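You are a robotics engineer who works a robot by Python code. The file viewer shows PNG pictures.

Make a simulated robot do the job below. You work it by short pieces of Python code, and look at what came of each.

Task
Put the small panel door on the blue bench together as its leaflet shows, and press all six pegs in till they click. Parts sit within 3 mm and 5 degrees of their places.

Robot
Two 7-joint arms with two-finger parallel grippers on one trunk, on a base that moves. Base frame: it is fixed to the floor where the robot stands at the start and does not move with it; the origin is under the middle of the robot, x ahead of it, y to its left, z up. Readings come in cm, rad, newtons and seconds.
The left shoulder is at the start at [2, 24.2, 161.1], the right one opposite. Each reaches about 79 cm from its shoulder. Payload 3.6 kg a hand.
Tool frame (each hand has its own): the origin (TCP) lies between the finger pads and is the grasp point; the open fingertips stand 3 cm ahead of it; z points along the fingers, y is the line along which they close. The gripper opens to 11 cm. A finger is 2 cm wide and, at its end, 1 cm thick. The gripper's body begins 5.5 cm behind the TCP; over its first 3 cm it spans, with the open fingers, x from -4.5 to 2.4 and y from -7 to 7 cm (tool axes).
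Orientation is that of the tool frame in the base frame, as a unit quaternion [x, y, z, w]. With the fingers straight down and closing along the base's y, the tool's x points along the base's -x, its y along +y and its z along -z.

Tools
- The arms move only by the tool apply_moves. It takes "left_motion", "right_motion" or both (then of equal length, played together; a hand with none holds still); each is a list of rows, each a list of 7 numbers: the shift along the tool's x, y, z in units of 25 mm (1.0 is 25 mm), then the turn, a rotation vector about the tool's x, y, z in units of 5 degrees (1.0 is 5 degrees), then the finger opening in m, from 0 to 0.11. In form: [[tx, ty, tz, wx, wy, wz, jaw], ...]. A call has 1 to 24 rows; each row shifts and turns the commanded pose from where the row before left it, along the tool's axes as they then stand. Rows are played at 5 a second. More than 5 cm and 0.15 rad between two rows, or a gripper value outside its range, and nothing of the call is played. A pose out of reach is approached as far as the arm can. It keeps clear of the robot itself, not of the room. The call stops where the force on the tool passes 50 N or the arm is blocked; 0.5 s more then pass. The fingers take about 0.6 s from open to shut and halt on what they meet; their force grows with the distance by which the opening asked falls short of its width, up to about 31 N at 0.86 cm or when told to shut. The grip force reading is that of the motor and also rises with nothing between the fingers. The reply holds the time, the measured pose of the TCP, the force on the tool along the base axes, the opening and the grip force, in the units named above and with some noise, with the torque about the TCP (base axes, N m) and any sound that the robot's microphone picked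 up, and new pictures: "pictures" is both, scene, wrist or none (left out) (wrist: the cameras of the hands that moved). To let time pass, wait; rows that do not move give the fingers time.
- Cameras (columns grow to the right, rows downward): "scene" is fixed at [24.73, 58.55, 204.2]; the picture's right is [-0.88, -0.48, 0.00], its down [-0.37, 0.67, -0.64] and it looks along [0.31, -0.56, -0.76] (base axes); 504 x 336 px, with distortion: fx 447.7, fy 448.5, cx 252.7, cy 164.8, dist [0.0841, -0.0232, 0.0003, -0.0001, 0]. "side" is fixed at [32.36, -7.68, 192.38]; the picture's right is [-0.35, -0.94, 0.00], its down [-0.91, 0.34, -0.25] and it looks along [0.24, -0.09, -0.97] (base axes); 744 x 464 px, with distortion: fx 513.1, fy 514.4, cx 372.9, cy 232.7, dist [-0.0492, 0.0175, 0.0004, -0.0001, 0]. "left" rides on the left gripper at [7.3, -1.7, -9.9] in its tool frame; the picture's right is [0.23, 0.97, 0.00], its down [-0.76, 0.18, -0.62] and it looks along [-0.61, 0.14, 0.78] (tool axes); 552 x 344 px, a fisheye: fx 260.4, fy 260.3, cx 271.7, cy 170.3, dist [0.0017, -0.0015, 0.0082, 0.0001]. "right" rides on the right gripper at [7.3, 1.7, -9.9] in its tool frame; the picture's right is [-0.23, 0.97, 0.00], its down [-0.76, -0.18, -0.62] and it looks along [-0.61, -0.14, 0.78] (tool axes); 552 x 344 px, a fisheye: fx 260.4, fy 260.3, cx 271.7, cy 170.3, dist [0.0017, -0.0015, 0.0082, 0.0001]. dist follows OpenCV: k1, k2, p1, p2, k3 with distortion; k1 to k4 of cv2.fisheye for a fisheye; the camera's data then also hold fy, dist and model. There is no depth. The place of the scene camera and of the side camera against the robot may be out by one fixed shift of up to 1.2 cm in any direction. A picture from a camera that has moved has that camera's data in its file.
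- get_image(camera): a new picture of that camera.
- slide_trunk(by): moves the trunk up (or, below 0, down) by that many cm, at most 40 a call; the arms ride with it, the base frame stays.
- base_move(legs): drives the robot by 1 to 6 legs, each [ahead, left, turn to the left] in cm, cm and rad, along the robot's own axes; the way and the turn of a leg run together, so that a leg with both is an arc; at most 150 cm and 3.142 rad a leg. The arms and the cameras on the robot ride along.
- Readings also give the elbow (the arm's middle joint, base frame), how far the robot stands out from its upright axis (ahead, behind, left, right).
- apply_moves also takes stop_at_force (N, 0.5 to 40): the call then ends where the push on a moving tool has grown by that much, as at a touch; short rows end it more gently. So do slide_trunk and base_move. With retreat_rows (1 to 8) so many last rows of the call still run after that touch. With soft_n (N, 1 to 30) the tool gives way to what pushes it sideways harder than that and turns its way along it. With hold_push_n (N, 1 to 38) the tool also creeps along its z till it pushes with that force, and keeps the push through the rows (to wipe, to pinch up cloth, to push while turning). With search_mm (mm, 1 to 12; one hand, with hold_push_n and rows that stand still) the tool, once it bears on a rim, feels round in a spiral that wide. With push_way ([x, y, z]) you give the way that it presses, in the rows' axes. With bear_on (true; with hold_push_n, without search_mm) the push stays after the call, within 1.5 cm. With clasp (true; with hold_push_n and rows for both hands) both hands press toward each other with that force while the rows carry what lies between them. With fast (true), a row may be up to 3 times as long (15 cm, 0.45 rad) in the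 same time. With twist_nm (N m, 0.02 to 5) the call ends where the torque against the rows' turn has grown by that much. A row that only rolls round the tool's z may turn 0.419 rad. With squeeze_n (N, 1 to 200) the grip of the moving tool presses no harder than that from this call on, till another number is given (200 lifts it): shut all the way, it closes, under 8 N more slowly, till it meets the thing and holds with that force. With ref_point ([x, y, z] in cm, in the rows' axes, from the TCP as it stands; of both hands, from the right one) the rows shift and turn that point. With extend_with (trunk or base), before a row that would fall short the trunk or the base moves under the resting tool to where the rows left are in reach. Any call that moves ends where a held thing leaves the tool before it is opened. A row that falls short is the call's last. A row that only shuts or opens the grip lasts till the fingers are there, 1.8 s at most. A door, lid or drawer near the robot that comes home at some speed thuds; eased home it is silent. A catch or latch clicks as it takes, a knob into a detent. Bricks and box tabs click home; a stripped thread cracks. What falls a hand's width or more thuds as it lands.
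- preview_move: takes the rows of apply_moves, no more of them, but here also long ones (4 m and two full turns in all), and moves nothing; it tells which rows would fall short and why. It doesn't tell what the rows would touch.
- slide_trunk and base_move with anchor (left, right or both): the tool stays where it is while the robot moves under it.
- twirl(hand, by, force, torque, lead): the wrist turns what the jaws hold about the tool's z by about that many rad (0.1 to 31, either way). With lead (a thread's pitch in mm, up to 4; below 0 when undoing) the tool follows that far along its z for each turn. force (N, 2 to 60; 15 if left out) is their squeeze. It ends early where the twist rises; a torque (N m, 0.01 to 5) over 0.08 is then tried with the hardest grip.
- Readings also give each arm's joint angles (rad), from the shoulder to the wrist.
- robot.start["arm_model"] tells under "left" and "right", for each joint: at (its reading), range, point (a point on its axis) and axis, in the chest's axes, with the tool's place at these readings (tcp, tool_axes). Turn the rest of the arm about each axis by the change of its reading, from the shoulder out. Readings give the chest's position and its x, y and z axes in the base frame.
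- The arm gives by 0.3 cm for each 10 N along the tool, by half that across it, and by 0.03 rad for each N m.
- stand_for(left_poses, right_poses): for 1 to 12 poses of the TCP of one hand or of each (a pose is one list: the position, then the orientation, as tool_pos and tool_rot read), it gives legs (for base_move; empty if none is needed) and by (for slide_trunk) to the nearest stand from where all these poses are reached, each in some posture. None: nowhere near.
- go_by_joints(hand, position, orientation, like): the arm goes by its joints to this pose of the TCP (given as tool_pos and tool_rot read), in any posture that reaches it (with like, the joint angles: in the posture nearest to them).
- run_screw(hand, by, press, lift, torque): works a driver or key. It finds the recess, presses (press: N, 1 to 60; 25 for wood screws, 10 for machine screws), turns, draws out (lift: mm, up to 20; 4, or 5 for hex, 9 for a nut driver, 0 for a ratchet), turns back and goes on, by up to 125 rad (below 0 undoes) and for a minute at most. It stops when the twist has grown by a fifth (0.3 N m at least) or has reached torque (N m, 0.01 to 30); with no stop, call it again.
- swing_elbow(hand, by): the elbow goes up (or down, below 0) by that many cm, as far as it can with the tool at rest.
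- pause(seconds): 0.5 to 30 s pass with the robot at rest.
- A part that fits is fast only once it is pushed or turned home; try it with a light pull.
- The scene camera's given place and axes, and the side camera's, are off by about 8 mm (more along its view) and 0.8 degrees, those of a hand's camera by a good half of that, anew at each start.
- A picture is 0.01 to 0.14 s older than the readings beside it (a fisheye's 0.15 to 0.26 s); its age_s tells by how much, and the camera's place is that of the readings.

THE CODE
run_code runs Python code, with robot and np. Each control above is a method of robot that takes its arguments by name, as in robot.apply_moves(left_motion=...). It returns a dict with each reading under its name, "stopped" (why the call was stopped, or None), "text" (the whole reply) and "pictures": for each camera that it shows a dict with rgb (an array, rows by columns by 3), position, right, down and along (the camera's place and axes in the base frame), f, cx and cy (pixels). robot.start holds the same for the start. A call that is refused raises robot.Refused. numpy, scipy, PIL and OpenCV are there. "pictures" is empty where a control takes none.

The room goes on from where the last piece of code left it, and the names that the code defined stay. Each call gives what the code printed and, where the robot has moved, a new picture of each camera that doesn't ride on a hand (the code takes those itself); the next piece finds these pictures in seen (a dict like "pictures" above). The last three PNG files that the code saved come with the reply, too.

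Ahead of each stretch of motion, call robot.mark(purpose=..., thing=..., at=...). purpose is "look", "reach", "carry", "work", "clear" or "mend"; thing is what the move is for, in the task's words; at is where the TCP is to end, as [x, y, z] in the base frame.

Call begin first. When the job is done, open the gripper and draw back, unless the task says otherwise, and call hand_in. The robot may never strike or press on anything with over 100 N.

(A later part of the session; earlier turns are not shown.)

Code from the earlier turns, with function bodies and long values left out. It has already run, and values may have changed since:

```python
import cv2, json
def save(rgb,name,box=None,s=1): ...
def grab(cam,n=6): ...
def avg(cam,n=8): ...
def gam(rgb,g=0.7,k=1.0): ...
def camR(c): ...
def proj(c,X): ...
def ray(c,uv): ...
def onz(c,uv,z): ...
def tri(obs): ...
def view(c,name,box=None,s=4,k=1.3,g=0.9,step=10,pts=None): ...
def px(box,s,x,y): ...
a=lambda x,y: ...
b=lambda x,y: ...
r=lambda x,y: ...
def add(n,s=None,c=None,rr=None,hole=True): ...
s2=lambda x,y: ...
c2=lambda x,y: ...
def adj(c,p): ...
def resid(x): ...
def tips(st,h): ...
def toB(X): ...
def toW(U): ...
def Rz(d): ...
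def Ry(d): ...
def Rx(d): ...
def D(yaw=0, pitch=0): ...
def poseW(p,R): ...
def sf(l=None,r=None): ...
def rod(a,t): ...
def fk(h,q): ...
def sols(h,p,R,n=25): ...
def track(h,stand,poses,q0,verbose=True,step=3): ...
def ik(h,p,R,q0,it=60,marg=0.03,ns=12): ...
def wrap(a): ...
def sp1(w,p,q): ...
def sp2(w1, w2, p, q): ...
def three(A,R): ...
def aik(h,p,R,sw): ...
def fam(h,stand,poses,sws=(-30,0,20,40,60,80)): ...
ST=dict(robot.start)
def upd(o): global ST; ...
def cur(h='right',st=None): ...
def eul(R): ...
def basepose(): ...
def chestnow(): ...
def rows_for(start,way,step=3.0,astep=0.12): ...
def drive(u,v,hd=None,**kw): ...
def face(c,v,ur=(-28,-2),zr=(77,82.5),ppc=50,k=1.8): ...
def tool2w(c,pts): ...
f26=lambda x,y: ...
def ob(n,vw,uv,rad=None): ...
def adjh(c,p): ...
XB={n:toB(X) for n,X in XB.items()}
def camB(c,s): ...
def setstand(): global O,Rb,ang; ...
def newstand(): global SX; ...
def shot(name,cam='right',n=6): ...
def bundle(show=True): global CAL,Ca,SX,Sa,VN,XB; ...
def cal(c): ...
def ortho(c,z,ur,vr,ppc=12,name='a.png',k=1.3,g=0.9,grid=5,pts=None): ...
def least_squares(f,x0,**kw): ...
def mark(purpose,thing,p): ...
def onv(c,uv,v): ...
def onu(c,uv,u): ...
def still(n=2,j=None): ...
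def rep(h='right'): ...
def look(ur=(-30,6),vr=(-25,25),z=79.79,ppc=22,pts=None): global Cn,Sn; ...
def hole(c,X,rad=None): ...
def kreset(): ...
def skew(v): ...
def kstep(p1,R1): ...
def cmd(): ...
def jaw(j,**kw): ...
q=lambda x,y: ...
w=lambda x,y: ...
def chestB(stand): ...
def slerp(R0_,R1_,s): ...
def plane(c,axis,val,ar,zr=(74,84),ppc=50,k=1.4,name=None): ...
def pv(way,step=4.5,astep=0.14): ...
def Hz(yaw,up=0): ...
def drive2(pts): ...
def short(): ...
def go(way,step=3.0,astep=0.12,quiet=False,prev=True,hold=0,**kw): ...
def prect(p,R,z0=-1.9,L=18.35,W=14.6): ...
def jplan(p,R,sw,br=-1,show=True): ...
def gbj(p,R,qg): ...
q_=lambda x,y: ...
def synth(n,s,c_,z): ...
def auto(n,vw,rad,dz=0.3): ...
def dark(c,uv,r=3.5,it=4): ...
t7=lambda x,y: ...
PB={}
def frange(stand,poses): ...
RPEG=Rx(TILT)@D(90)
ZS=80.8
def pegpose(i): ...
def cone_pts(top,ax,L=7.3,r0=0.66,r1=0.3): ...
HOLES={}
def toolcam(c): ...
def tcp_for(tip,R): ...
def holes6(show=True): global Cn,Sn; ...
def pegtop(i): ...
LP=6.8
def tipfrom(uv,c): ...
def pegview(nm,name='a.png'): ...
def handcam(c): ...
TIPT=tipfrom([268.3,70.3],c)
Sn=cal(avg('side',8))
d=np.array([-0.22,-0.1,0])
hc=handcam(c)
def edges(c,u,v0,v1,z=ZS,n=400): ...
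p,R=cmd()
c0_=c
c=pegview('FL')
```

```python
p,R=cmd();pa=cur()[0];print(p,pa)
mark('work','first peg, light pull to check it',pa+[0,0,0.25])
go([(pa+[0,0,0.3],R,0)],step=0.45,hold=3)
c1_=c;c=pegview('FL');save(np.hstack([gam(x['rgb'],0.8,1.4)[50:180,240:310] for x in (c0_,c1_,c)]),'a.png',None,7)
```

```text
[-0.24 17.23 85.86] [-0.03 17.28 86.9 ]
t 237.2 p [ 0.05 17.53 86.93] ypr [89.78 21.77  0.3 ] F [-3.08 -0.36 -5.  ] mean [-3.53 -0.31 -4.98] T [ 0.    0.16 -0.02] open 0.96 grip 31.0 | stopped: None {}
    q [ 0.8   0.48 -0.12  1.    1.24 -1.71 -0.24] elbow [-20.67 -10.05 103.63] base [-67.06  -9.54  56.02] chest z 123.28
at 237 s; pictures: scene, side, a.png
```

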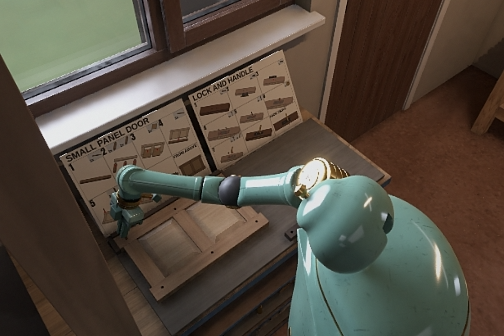

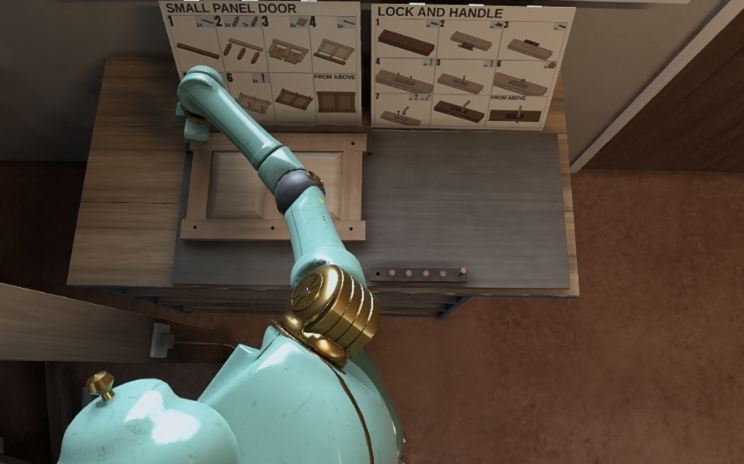

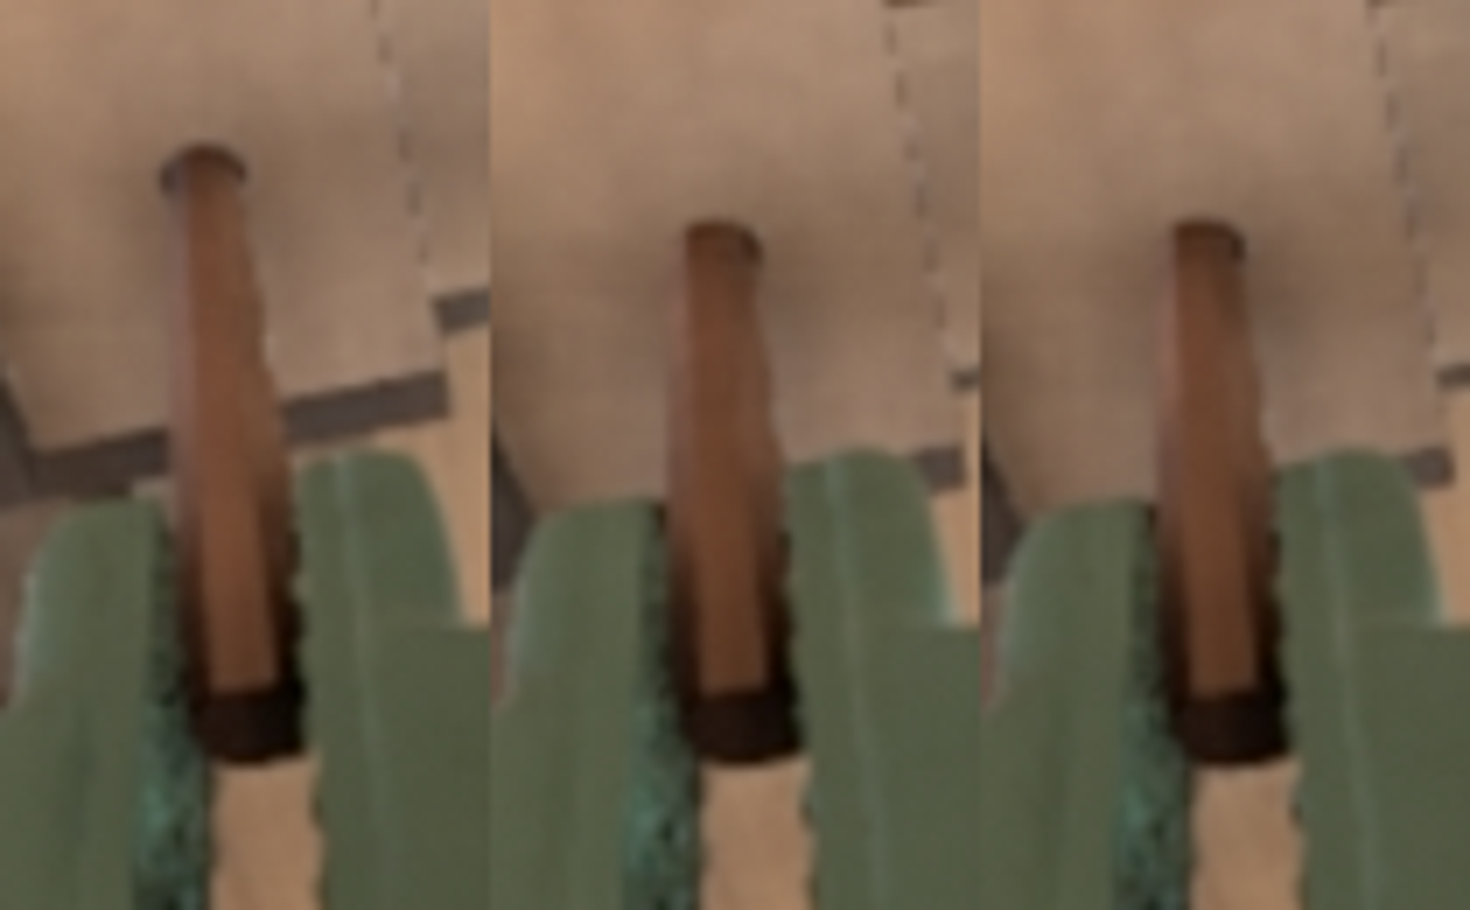

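```python
def headuv(c,uv,rad):
    im=c['rgb'].astype(float);g_=im[...,0]+im[...,1]+(im[...,0]-im[...,2]);R_=int(rad+3)
    for _ in range(10):
        x0,y0=np.round(uv).astype(int);yy,xx=np.mgrid[y0-R_:y0+R_+1,x0-R_:x0+R_+1];p_=g_[y0-R_:y0+R_+1,x0-R_:x0+R_+1];m=np.hypot(xx-uv[0],yy-uv[1])<rad+1.5
        lo,hi=np.median(p_),p_[m].max();w_=np.clip((p_-lo)/(hi-lo)-0.45,0,0.35)*m;uv=np.array([(w_*xx).sum(),(w_*yy).sum()])/w_.sum()
    return uv
def update_pegs(ids):
    S_=cal(avg('side',6))
    for i in ids:
        X=onz(S_,headuv(S_,proj(S_,XB['p%d'%i])[0],2.8),85.83)[0];ok=np.linalg.norm(X[:2]-PB[i][:2])<1.3;print(i,XB['p%d'%i],X,ok)
        if ok: XB['p%d'%i]=X
    ortho(S_,85.83,(-35,-27),(-45,-22),40,'c.png',pts=[XB['p%d'%i] for i in ids])
update_pegs([2,3,4,5,6])
p,R=cmd()
mark('clear','first peg',p+[0,0,3])
go([(p+[0,0,-0.25],R,2.8)],hold=1,quiet=True)
go([(p+[0,0,2.2],R,2.8),(p+[-1.5,-3,3.8],R,2.8)],step=2)
g,Rg,ax,top=pegpose(2)
mark('reach','second peg',g)
drive2([(-75,-9.5)])
go([([-24,-14,91],RPEG,2.8),(g+3.6*ax+[1,2,0],Rg,2.8),(g+2.7*ax,Rg,2.8)],step=4.5,hold=1)
c=cal(shot('R31'));hc=handcam(c);view(hc,'a.png',(170,20,400,230),4,k=1.1,step=20,pts=proj(hc,cone_pts(top,ax,5.2,0.58,0.35)))
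holes6();ortho(Sn,80.68,(-30,5),(-25,25),24,'b.png',k=1.5)
```

```text
2 [-31.36 -27.09  85.83] [-31.46 -27.02  85.83] True
3 [-30.98 -30.56  85.82] [-31.55 -30.49  85.83] True
4 [-31.4  -34.36  85.83] [-31.56 -34.12  85.83] True
5 [-31.54 -37.7   85.83] [-31.55 -37.71  85.83] True
6 [-30.91 -42.04  85.82] [-30.82 -42.    85.83] True
t 239.2 p [-1.4  14.29 90.78] ypr [90.   21.75 -0.  ] F [ 0.5  -0.99 -0.5 ]  T [-0.01 -0.04 -0.02] open 2.76 grip 0.2 | stopped: None {}
    q [ 0.69  0.56 -0.07  1.29  1.39 -1.91 -0.04] elbow [-20.58 -13.61 102.24] base [-67.05  -9.54  56.02] chest z 123.29
t 240.7 p [-9.58 14.01 90.8 ] ypr [89.86 21.68 -0.07] F [-0.32 -0.56  1.3 ]  T [-0.04  0.    0.  ] open 2.76 grip 0.1 | stopped: None {}
    q [ 0.69  0.56 -0.07  1.29  1.39 -1.91 -0.04] elbow [-28.72 -14.   102.38] base [-75.28  -9.37  55.85] chest z 123.26
t 243.3 p [-31.9  -26.81  89.69] ypr [92.17 14.99 -6.97] F [0.8  0.42 0.5 ]  T [-0.02 -0.02  0.01] open 2.76 grip 0.0 | stopped: None {}
    q [-0.79  0.07  1.09  2.41  1.68 -1.97 -0.54] elbow [-61.08 -40.24 103.04] base [-75.25  -9.37  55.85] chest z 123.22
FL [ 0.35 17.93] [ 0.5  17.76]
FM [ 0.09 -0.  ] [0.06 0.01]
FR [  0.13 -17.74] [  0.13 -17.74]
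NL [-20.67  17.64] [-20.7   17.63]
NM [-20.69  -0.08] [-20.72  -0.08]
NR [-20.69 -17.81] [-20.71 -17.83]
at 243 s; pictures: scene, side, c.png, a.png, b.png
```

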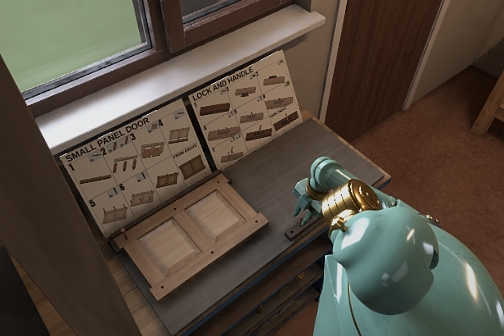

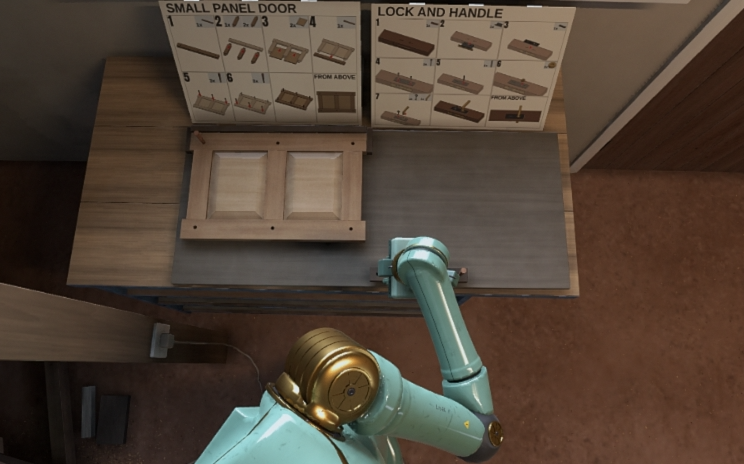

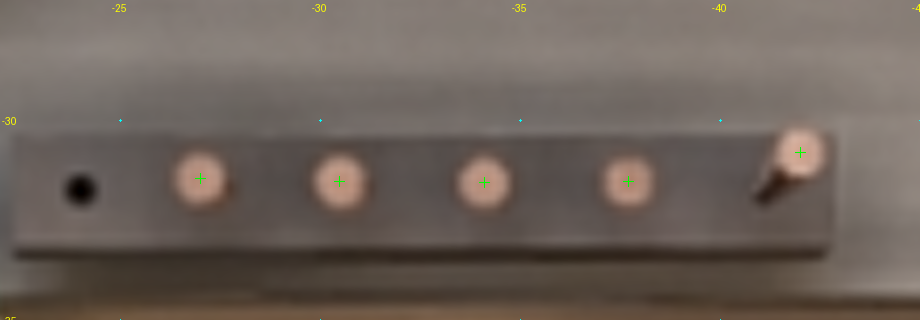

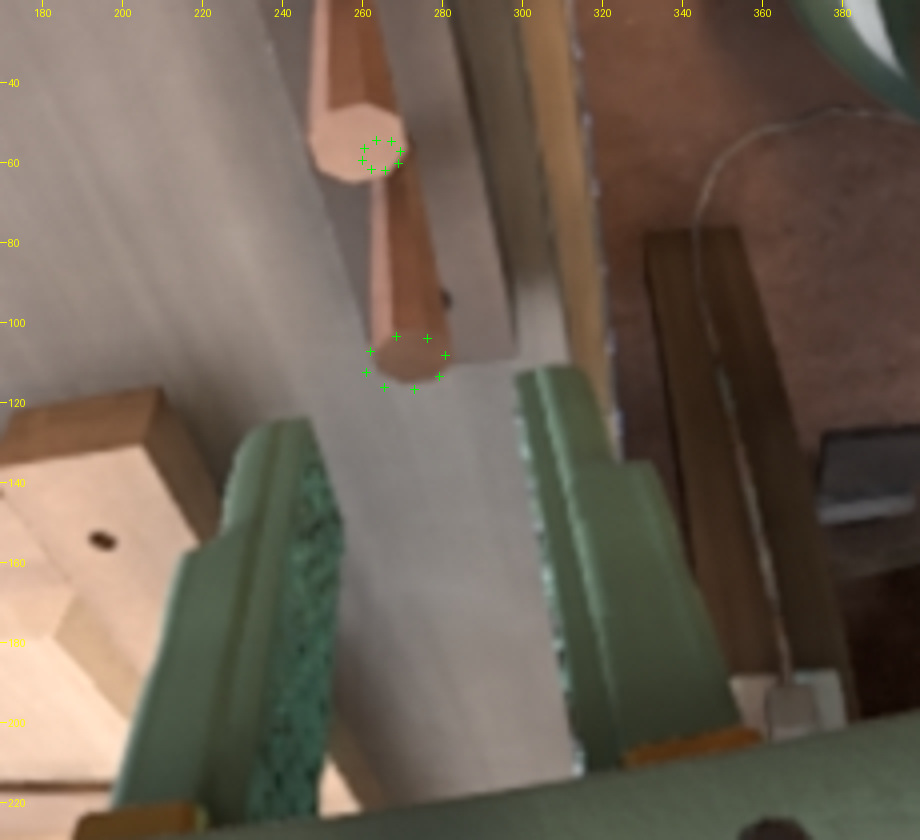

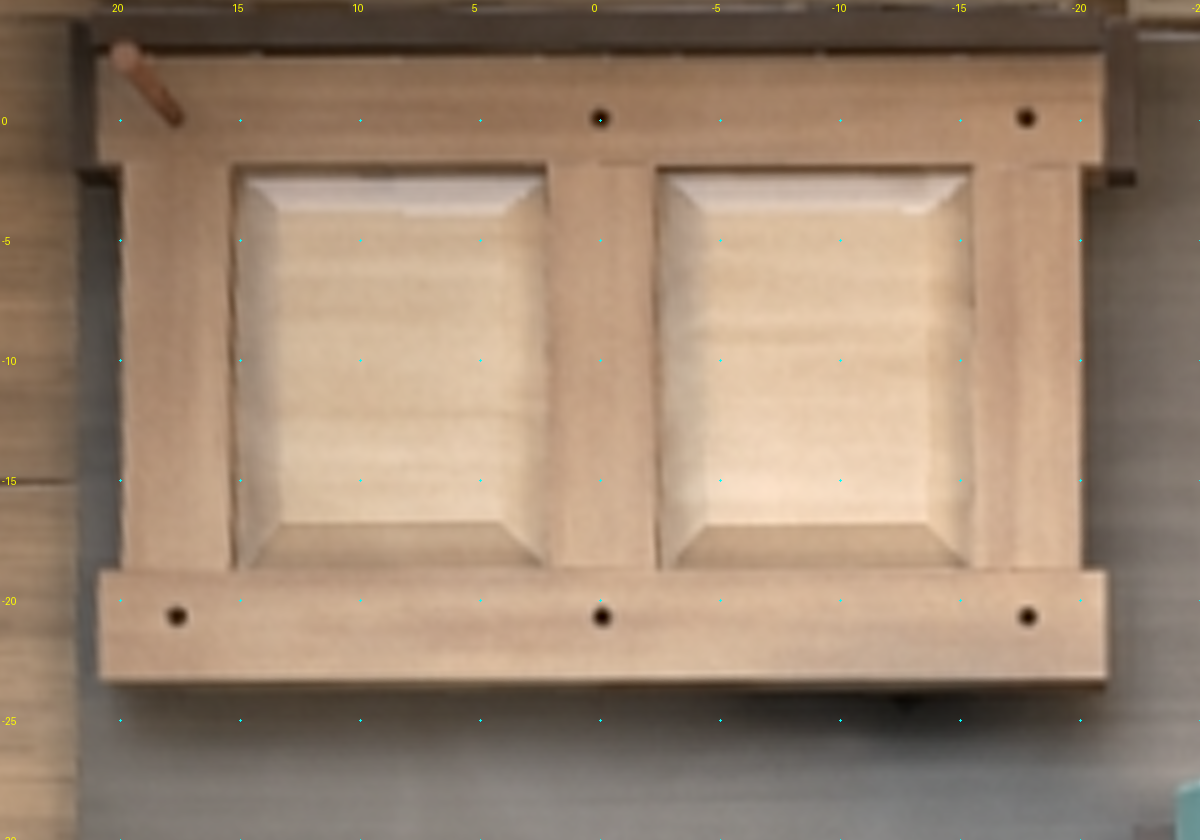

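```python
print(g,ax,top)
print(cmd()[0],cur()[0])
print({k:v for k,v in ST.items() if k not in ('pictures','text')}.keys())
```

```text
[-31.58 -27.38  86.83] [-0.12  0.12  0.99] [-31.46 -27.02  85.78]
[-31.92 -26.89  89.63] [-31.9  -26.81  89.69]
dict_keys(['stopped', 'time', 'left_tool_pos', 'left_tool_rot', 'left_contact_force', 'left_ft_torque', 'left_opening', 'left_grasp_force', 'left_joint angles', 'left_elbow', 'right_tool_pos', 'right_tool_rot', 'right_contact_force', 'right_ft_torque', 'right_opening', 'right_grasp_force', 'right_joint angles', 'right_elbow', "right joints allow a turn about the tool's z of", 'trunk travel left (down, up)', 'robot x, y, heading', 'stands out', 'chest position', 'chest axes'])
at 243 s; pictures: none, as the robot has not moved
```

```python
mark('reach','second peg',g)
go([(g,Rg,2.8)],step=1.0)
jaw(0)
p,R=cmd(); TOPT=R.T@(top+[0,0,0.12]-p); AXT=R.T@ax
print(TOPT,AXT,ST['right_opening'])
c=cal(shot('Rp'))
from PIL import Image
Image.fromarray(np.clip(c['rgb'],0,255).astype(np.uint8)).resize((1104,688),Image.LANCZOS).save('b.png')
```

```text
t 244.3 p [-31.4  -27.48  86.82] ypr [92.17 14.99 -6.97] F [ 0.3  -0.21  0.3 ]  T [ 0.02 -0.01  0.06] open 2.76 grip 0.1 | stopped: None {}
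    q [-0.72  0.02  1.07  2.32  1.6  -1.96 -0.65] elbow [-61.29 -38.64 100.9 ] base [-75.25  -9.37  55.85] chest z 123.19
t 244.9 p [-31.48 -27.6   86.87] ypr [92.2  15.05 -6.46] F [-2.3   0.38  0.8 ] mean [-1.17  0.24 -0.13] T [0.03 0.19 0.04] open 0.96 grip 31.4 | stopped: None {}
    q [-0.72  0.03  1.07  2.32  1.61 -1.96 -0.64] elbow [-61.72 -38.53 101.13] base [-75.26  -9.38  55.85] chest z 123.19
[-0.15  0.07  0.99] [-0.38 -0.   -0.93] 0.96
at 245 s; pictures: scene, side, b.png
```

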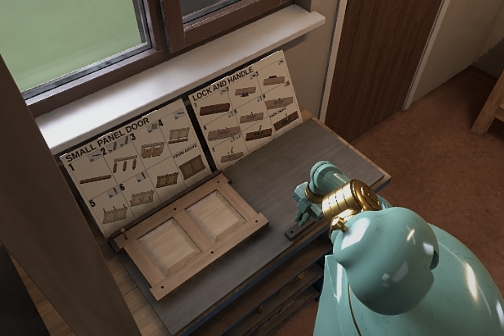

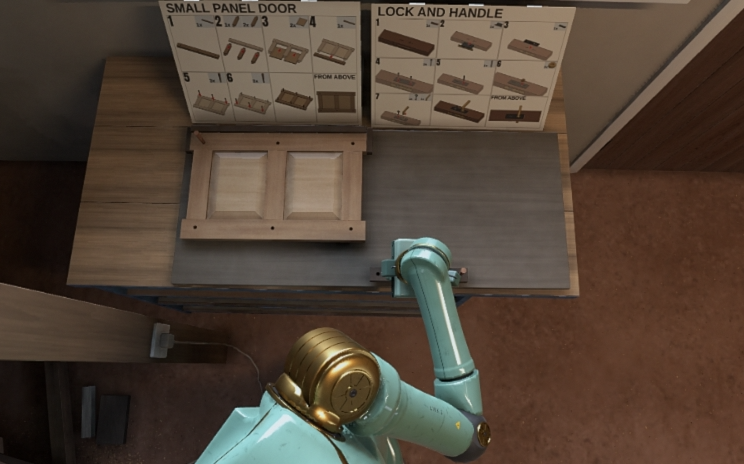

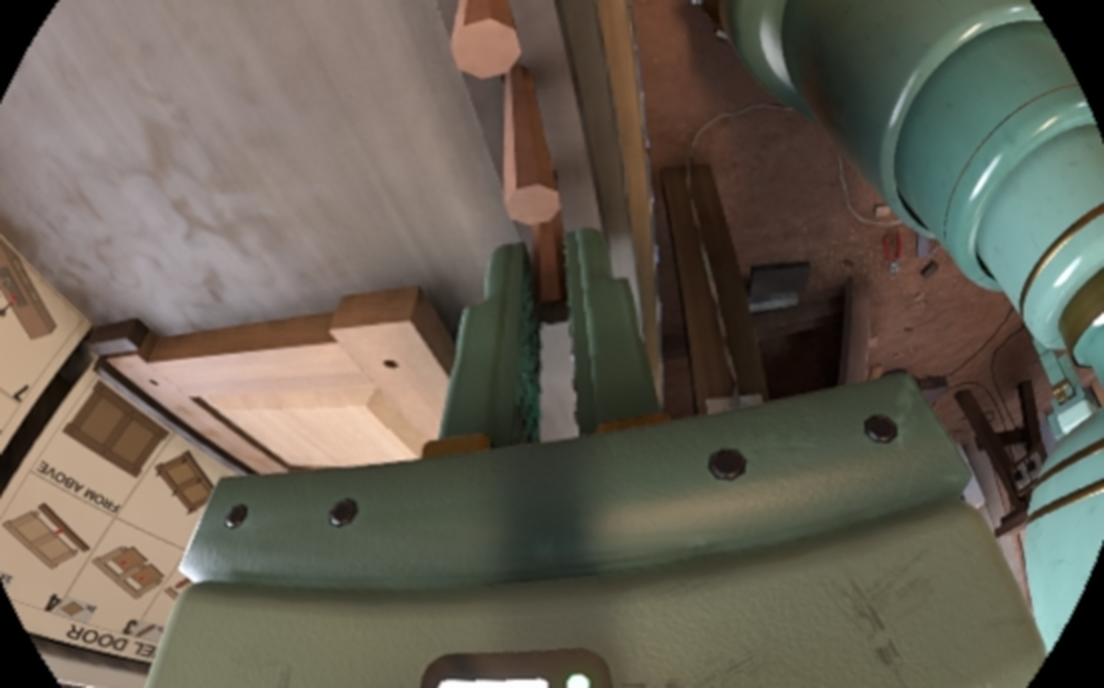

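```python
e=tcp_for([*HOLES['FM'],81.4],RPEG);print(e)
mark('carry','second peg',e)
go([(g+2.6*ax,Rg,0,0.9),(g+5*ax+[1,2.5,0],RPEG,0),(e+[-1.5,-1.2,2.2],RPEG,0),(e,RPEG,0,1.5)],step=4.5,hold=1)
c=pegview('FM')
p,R=cmd();print(proj(c,[p+R@TIPT,np.r_[HOLES['FM'],ZS]]))
update_pegs([3,4,5,6])
```

```text
[ 0.18 -0.47 89.14]
t 248.7 p [ 0.14 -0.64 89.07] ypr [89.76 22.3   0.23] F [0.06 0.13 0.6 ]  T [ 0.03  0.02 -0.01] open 0.95 grip 31.6 | stopped: None {}
    q [ 0.62  0.82  0.05  0.98  1.56 -1.78 -0.49] elbow [-25.59 -20.77 105.99] base [-75.25  -9.37  55.85] chest z 123.23
[[272.    73.2 ]
 [271.27  69.04]]
3 [-31.55 -30.49  85.83] [-31.56 -30.47  85.83] True
4 [-31.56 -34.12  85.83] [-31.56 -34.12  85.83] True
5 [-31.55 -37.71  85.83] [-31.54 -37.71  85.83] True
6 [-30.82 -42.    85.83] [-30.82 -41.99  85.83] True
at 249 s; pictures: scene, side, a.png, c.png
```

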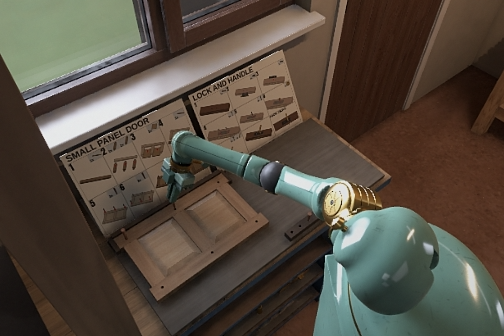

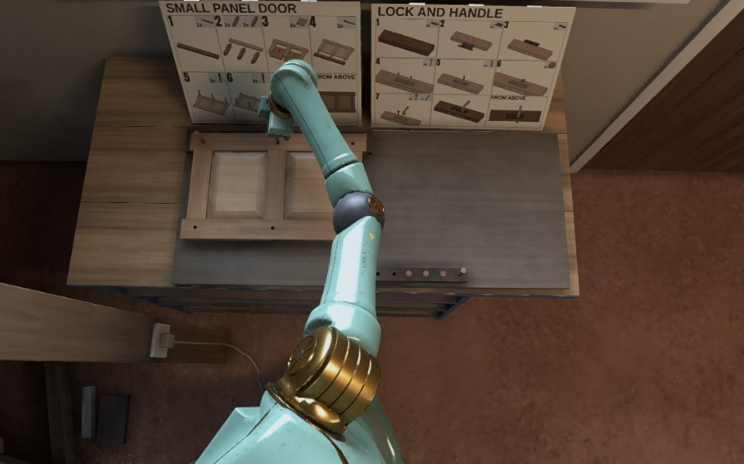

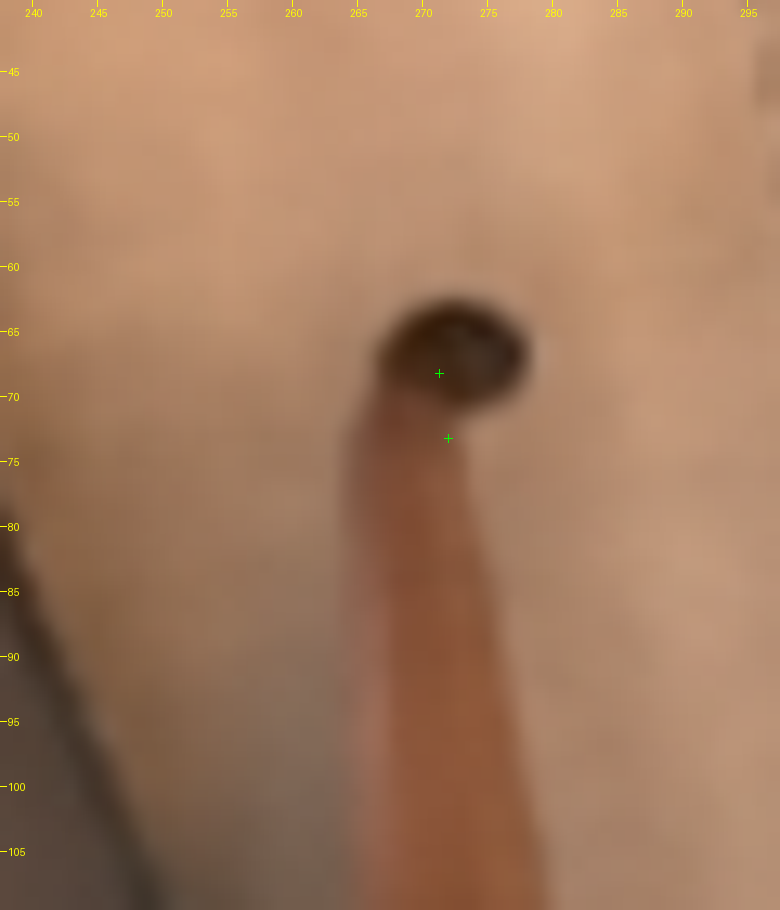

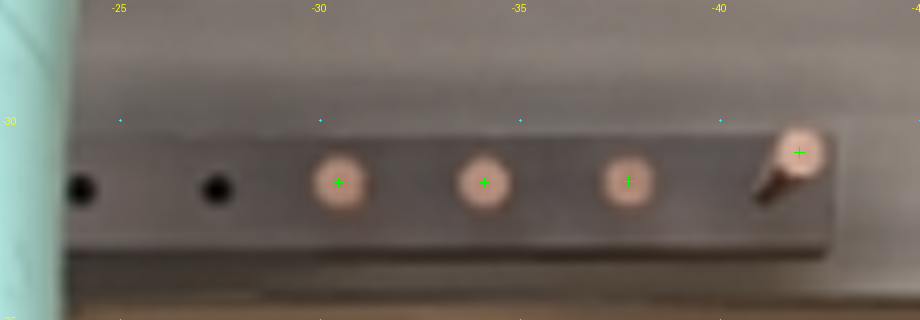

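```python
TIPT=tipfrom((268.5,71.3),c);print(TIPT)
p,R=cmd();h=onz(handcam(c),np.array([[272.4,66.9]]),ZS)[0];tip=p+R@TIPT
print(h,tip,h-tip,'axis',R@(TOPT-TIPT)/LP)
```

```text
[2.41 0.11 7.29]
[-0.23  0.15 80.8 ] [ 0.05 -0.04 81.44] [-0.29  0.19 -0.64] axis [0.01 0.   1.  ]
at 249 s; pictures: none, as the robot has not moved
```

```python
off=np.r_[(h-tip)[:2],0]*np.array([1,0.85,0])
e1=p+off+[0,0,-0.2];e2=e1+[0,0,-1.4]
mark('work','second peg',e2+[0,0,-0.7])
go([(e1,R,0,0.45),(e2,R,0,0.25)],stop_at_force=5)
c2=pegview('FM')
```

```text
t 250.6 p [-0.07 -0.38 87.88] ypr [89.95 22.19  0.26] F [-0.58 -0.44 -1.8 ]  T [-0.07 -0.03  0.  ] open 0.95 grip 30.8 | stopped: stopped in row 7 (right hand): the force on the tool changed by as much as was asked; the commanded pose now lies on the row's line, as far along as the tool got {'stopped in row 7 (right hand)': "the force on the tool changed by as much as was asked; the commanded pose now lies on the row's line, as far along as the tool got"}
    q [ 0.61  0.81  0.04  0.97  1.54 -1.75 -0.52] elbow [-25.9  -20.35 105.95] base [-75.25  -9.37  55.85] chest z 123.22
at 251 s; pictures: scene, side, a.png
```

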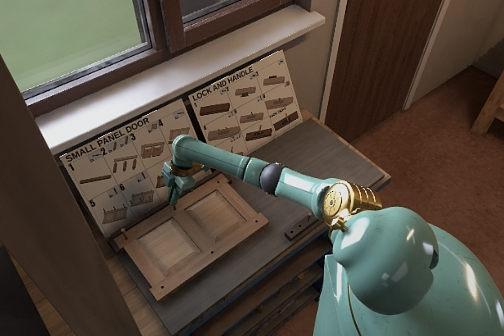

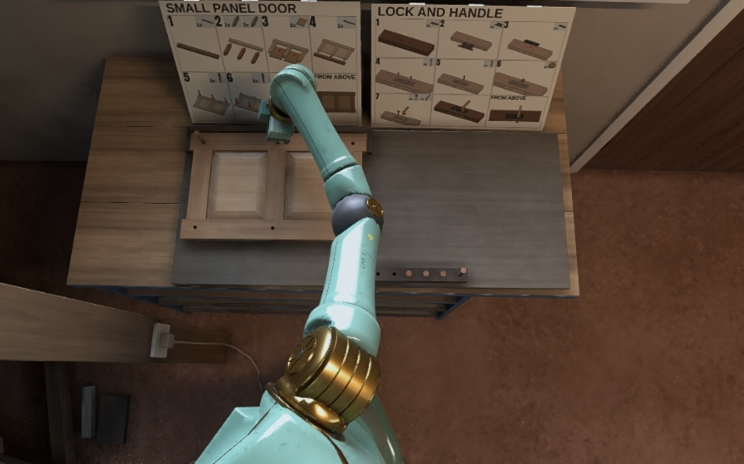

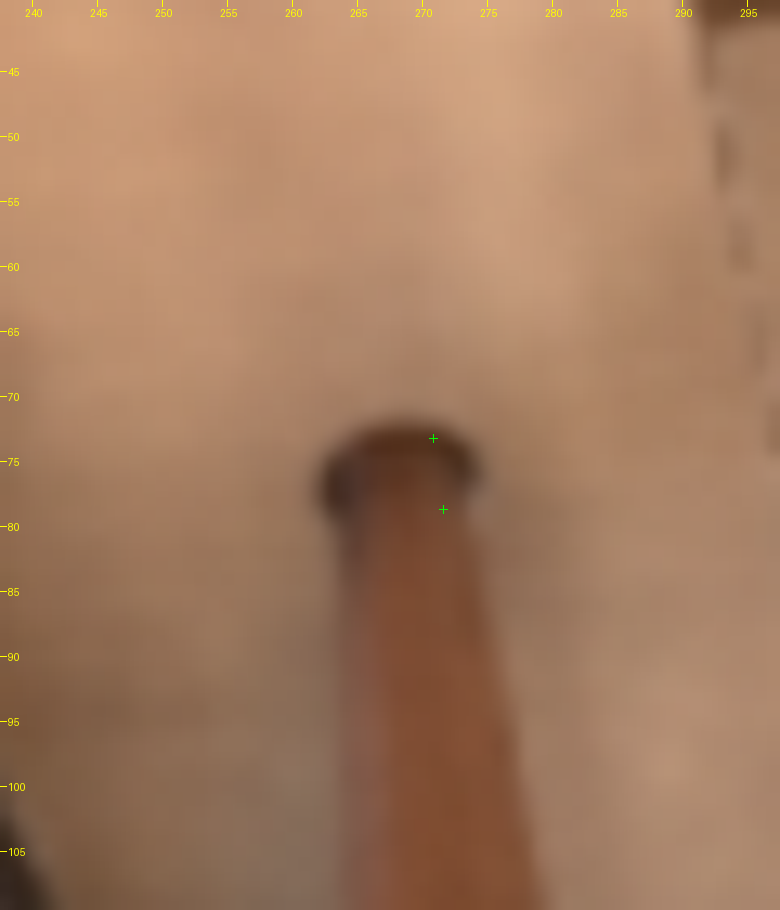

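```python
p,R=cmd()
ok=go([(p+[0,0,-2.2],R,0)],step=0.2,stop_at_force=20)
print(ST['text'][-400:] if 'heard' not in ST else ST['heard'])
```

```text
t 253.2 p [-0.09 -0.45 86.78] ypr [89.94 23.18  0.03] F [-2.43  0.44 18.5 ]  T [0.14 0.12 0.02] open 0.96 grip 31.2 | stopped: None {'heard': 'snap'}
    q [ 0.62  0.79  0.04  0.91  1.51 -1.7  -0.58] elbow [-26.27 -19.87 105.44] base [-75.25  -9.37  55.85] chest z 123.28
snap
at 253 s; pictures: scene, side
```

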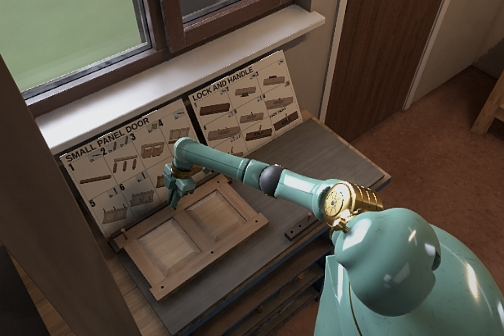

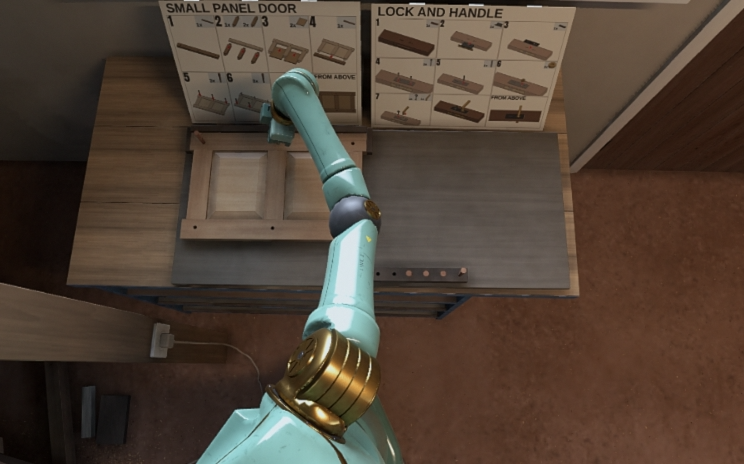

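```python
p,R=cmd();pz=cur()[0][2]
go([(np.r_[p[:2],pz+0.3],R,0)],step=0.45,hold=3)
update_pegs([3,4,5,6])
```

```text
t 254.6 p [-0.01 -0.45 86.93] ypr [89.95 22.19  0.26] F [ 0.09  0.04 -7.3 ] mean [-0.52 -0.11 -6.86] T [-0.02  0.01  0.02] open 0.95 grip 31.2 | stopped: None {}
    q [ 0.61  0.8   0.04  0.95  1.52 -1.72 -0.54] elbow [-26.18 -20.46 105.41] base [-75.25  -9.37  55.85] chest z 123.34
3 [-31.56 -30.47  85.83] [-31.56 -30.47  85.83] True
4 [-31.56 -34.12  85.83] [-31.56 -34.12  85.83] True
5 [-31.54 -37.71  85.83] [-31.55 -37.72  85.83] True
6 [-30.82 -41.99  85.83] [-30.81 -42.    85.83] True
at 255 s; pictures: scene, side, c.png
```

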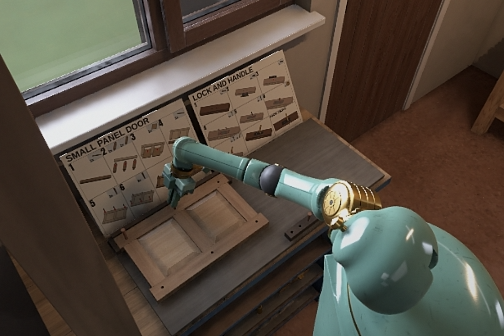

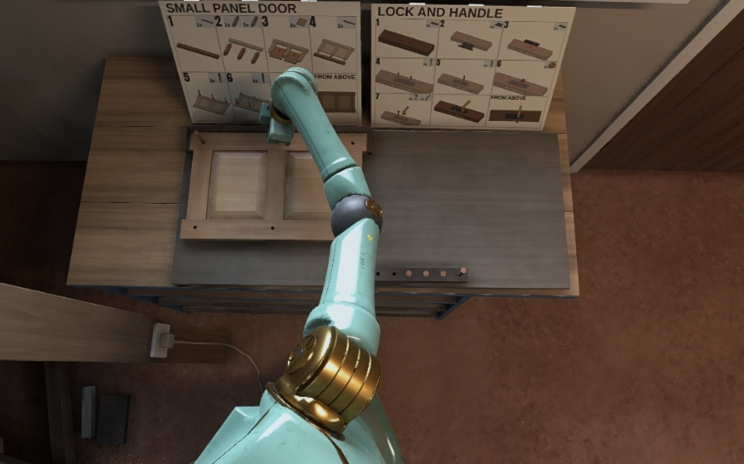

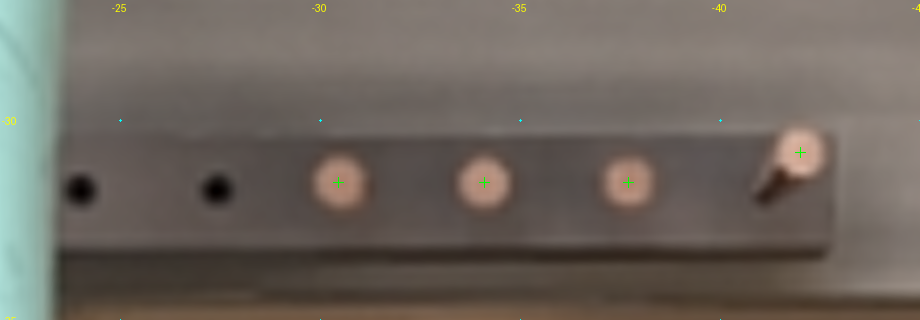

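```python
def release_to(i):
    global g,Rg,ax,top
    p,R=cmd()
    mark('clear','peg',p+[0,0,2.2])
    go([(p+[0,0,-0.25],R,2.8)],hold=1,quiet=True)
    g,Rg,ax,top=pegpose(i)
    mark('reach','next peg',g)
    return go([(p+[0,0,2.0],R,2.8,1.2),(p+[-1.5,-1.5,3.8],R,2.8),(g+3.6*ax+[1,2,0],Rg,2.8),(g+2.7*ax,Rg,2.8)],step=4.5,hold=1)
release_to(3)
def preview_peg(i):
    c=cal(shot('Rp'));hc=handcam(c)
    a=np.linspace(0,2*np.pi,9)[:-1]
    e1_=np.cross(ax,[1,0,0]);e1_/=np.linalg.norm(e1_);e2_=np.cross(ax,e1_)
    P=[top+0.6*(np.cos(t)*e1_+np.sin(t)*e2_) for t in a]+[top,top-3*ax]
    view(c,'a.png',(225,70,325,170),8,k=1.4,step=10,pts=proj(hc,P));return c
c=preview_peg(3)
```

```text
t 258.4 p [-32.25 -30.63  89.43] ypr [92.38 13.41 -8.  ] F [-0.21 -0.3   0.6 ]  T [-0.04 -0.01  0.  ] open 2.76 grip 0.1 | stopped: None {}
    q [-0.89  0.05  1.13  2.36  1.66 -1.84 -0.69] elbow [-62.64 -41.51 105.23] base [-75.25  -9.37  55.85] chest z 123.3
at 258 s; pictures: scene, side, a.png
```

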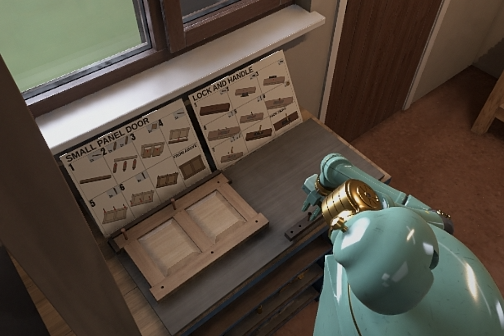

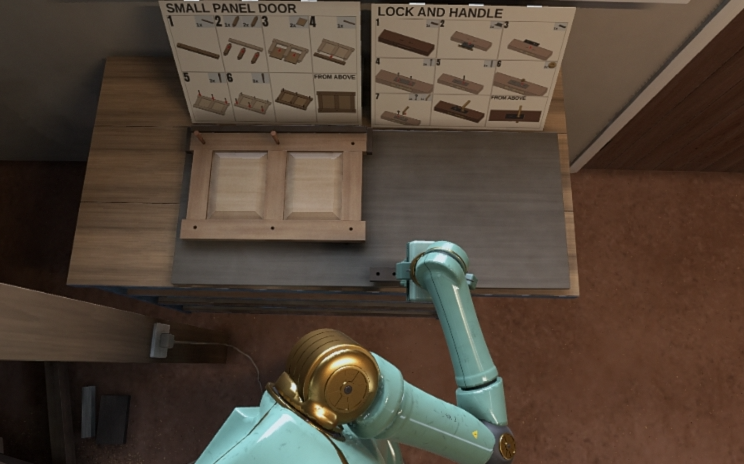

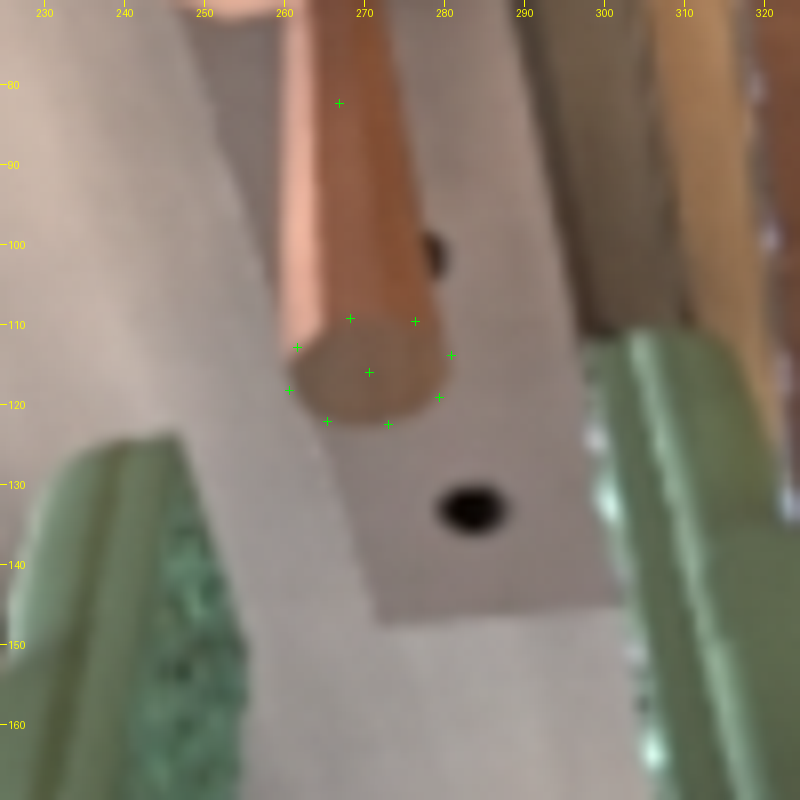

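```python
holes6()
def grip_carry(nm,thing,via=None):
    global TOPT,AXT,c,e
    go([(g,Rg,2.8)],step=1.0)
    jaw(0)
    assert 0.85<ST['right_opening']<1.15
    p,R=cmd(); TOPT=R.T@(top+[0,0,0.12]-p); AXT=R.T@ax
    e=tcp_for([*(np.array(HOLES[nm])+BIAS),81.4],RPEG)
    mark('carry',thing,e)
    d=e-g;d[2]=0;d/=np.linalg.norm(d)
    go([(g+2.6*ax,Rg,0,0.9),(g+5*ax+[1,2.5,0],RPEG,0),(e-1.9*d+[0,0,2.2],RPEG,0),(e,RPEG,0,1.5)],step=4.5,hold=1)
    c=pegview(nm)
BIAS=np.array([-0.15,0.1])
grip_carry('FR','third peg')
```

```text
FL [ 0.34 17.91] [ 0.47 17.75]
FM [0.27 0.09] [ 0.46 -0.07]
FR [  0.14 -17.75] [  0.11 -17.75]
NL [-20.69  17.64] [-20.72  17.62]
NM [-20.71  -0.09] [-20.73  -0.08]
NR [-20.71 -17.81] [-20.73 -17.83]
t 259.5 p [-31.71 -30.86  86.65] ypr [92.45 13.37 -7.84] F [ 0.37  0.15 -0.1 ]  T [-0.01 -0.03 -0.03] open 2.76 grip 0.0 | stopped: None {}
    q [-0.83  0.04  1.09  2.28  1.58 -1.81 -0.77] elbow [-62.39 -40.17 104.03] base [-75.25  -9.37  55.85] chest z 123.3
t 260.0 p [-31.51 -30.76  86.78] ypr [92.06 12.92 -7.46] F [-1.27 -0.61  1.4 ] mean [-0.35  0.14  0.73] T [-0.05  0.04  0.  ] open 0.93 grip 31.3 | stopped: None {}
    q [-0.84  0.05  1.09  2.28  1.58 -1.81 -0.75] elbow [-62.12 -40.8  103.84] base [-75.25  -9.37  55.85] chest z 123.26
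t 263.4 p [  0.29 -17.95  89.1 ] ypr [89.86 21.93 -0.11] F [ 0.28 -0.43 -0.5 ]  T [ 0.   -0.03 -0.01] open 0.92 grip 30.7 | stopped: None {}
    q [ 0.08  1.05  0.38  1.04  1.85 -1.74 -0.73] elbow [-28.   -32.02 108.35] base [-75.25  -9.37  55.85] chest z 123.31
at 263 s; pictures: scene, side, a.png
```

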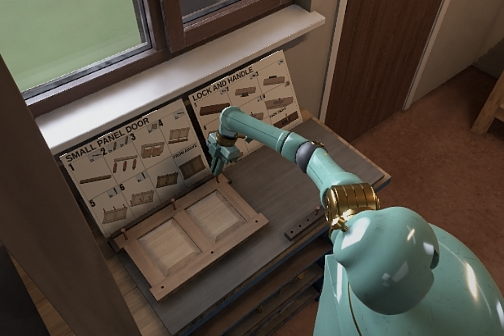

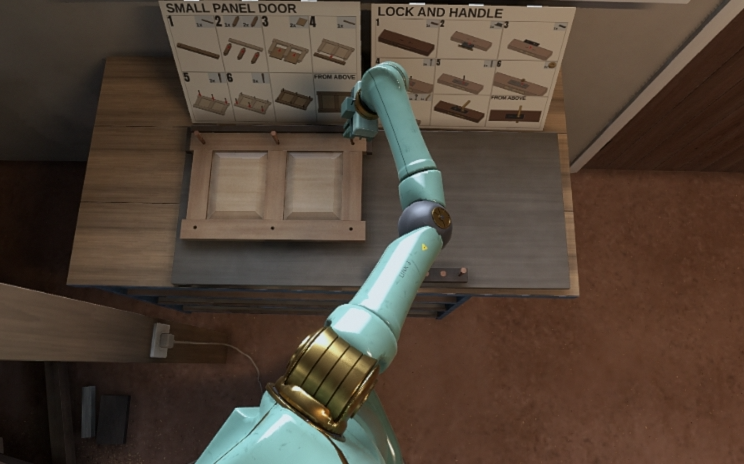

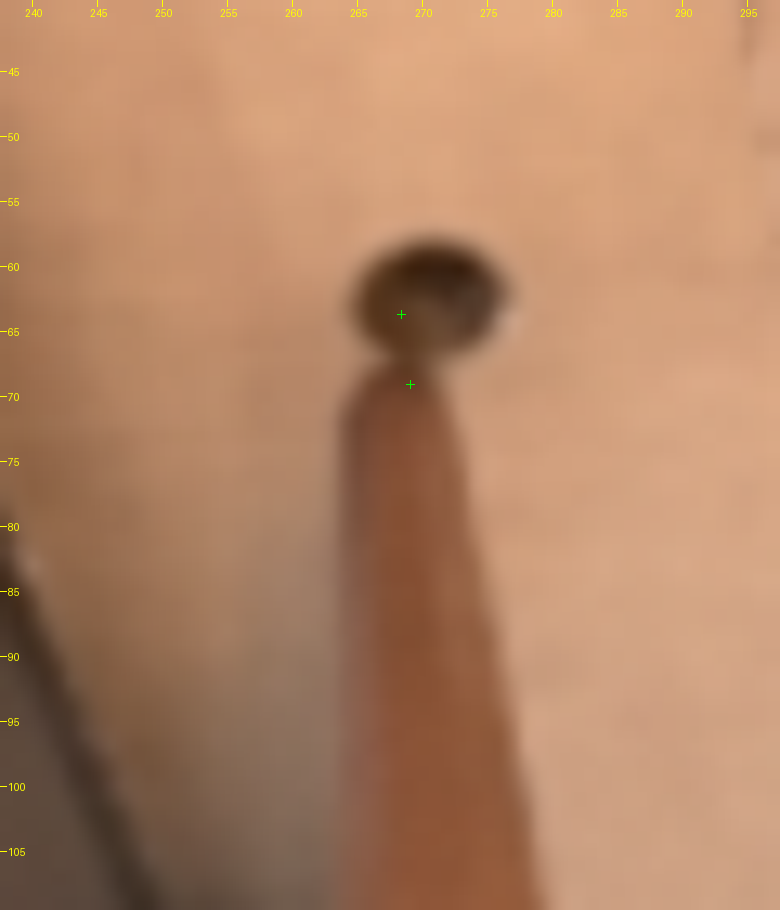

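```python
def seat(tippx,holepx,thing,nm):
    global TIPT
    TIPT=tipfrom(tippx,c)
    p,R=cmd();h=onz(handcam(c),np.array([holepx],float),ZS)[0];tip=p+R@TIPT
    print('TIPT',TIPT,'hole',h,'off',h-tip,'axis',R@(TOPT-TIPT)/LP)
    off=np.r_[(h-tip)[:2],0]
    assert np.linalg.norm(off)<0.6
    e1=p+off+[0,0,-0.2];e2=e1+[0,0,-1.4]
    mark('work',thing,e2+[0,0,-0.7])
    go([(e1,R,0,0.45),(e2,R,0,0.25)],stop_at_force=5)
    pegview(nm)
seat((268.3,70.2),(270.5,62.6),'third peg','FR')
```

```text
TIPT [2.53 0.13 7.17] hole [ -0.19 -17.82  80.8 ] off [-0.23 -0.08 -0.69] axis [0.02 0.02 1.  ]
t 265.4 p [ -0.04 -17.94  87.84] ypr [89.9  21.92  0.05] F [-0.24 -0.2  -2.  ]  T [ 0.01  0.03 -0.04] open 0.92 grip 30.8 | stopped: stopped in row 7 (right hand): the force on the tool changed by as much as was asked; the commanded pose now lies on the row's line, as far along as the tool got {'stopped in row 7 (right hand)': "the force on the tool changed by as much as was asked; the commanded pose now lies on the row's line, as far along as the tool got"}
    q [ 0.08  1.03  0.38  1.03  1.83 -1.72 -0.75] elbow [-27.93 -31.92 107.7 ] base [-75.25  -9.37  55.85] chest z 123.3
at 265 s; pictures: scene, side, a.png
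```

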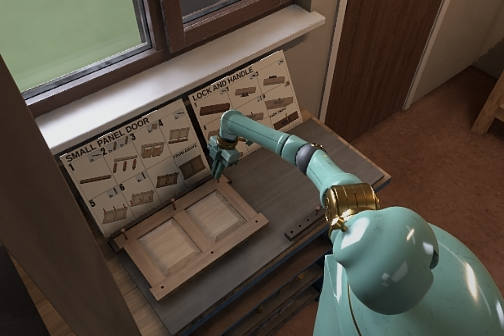

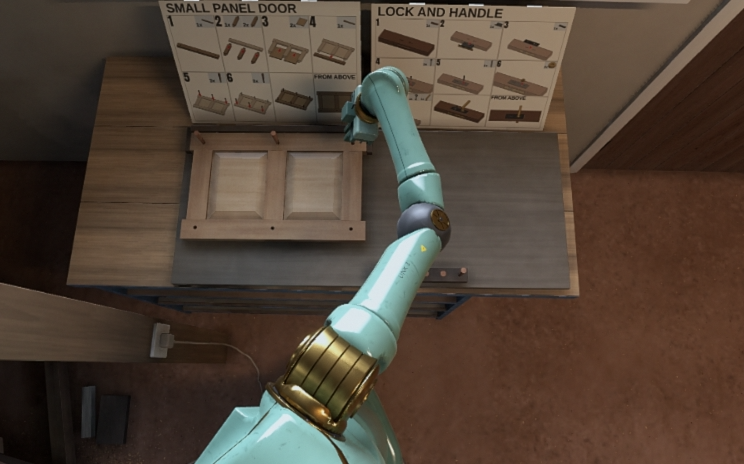

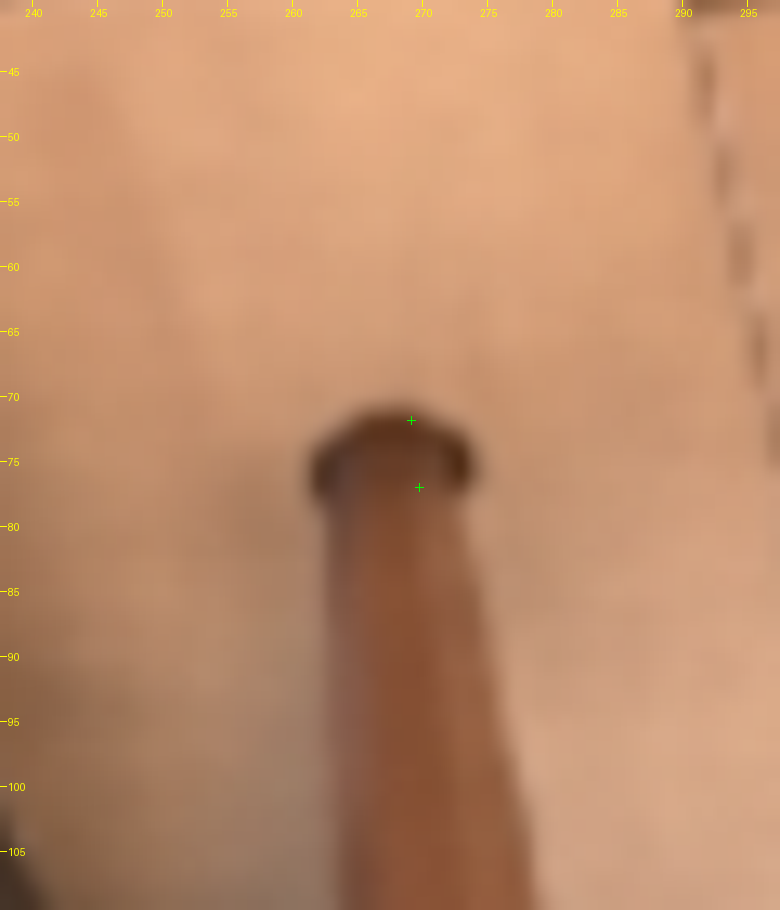

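```python
def press_pull(up=0.28):
    p,R=cmd()
    go([(p+[0,0,-2.2],R,0)],step=0.2,stop_at_force=20)
    if 'snap' in str(ST.get('heard','')) or 'click' in str(ST.get('heard','')):
        p,R=cmd();pz=cur()[0][2]
        go([(np.r_[p[:2],pz+up],R,0)],step=0.45,hold=3)
press_pull()
update_pegs([5,6])
```

```text
t 267.7 p [  0.01 -18.01  86.7 ] ypr [89.98 22.07 -0.36] F [-1.49 -0.59 16.9 ]  T [-0.02  0.12  0.04] open 0.93 grip 30.8 | stopped: None {'heard': 'snap'}
    q [ 0.11  1.01  0.36  0.98  1.8  -1.69 -0.8 ] elbow [-27.75 -31.13 107.22] base [-75.25  -9.37  55.85] chest z 123.37
t 269.0 p [ -0.1  -18.06  86.73] ypr [89.86 21.93 -0.11] F [-0.4   1.02 -4.1 ] mean [-0.08  0.71 -4.35] T [ 0.04 -0.02 -0.02] open 0.92 grip 31.2 | stopped: None {}
    q [ 0.09  1.01  0.37  1.    1.81 -1.7  -0.78] elbow [-28.09 -31.46 107.78] base [-75.25  -9.37  55.85] chest z 123.38
5 [-31.55 -37.72  85.83] [-31.55 -37.71  85.83] True
6 [-30.81 -42.    85.83] [-30.81 -42.01  85.83] True
at 269 s; pictures: scene, side, c.png
```

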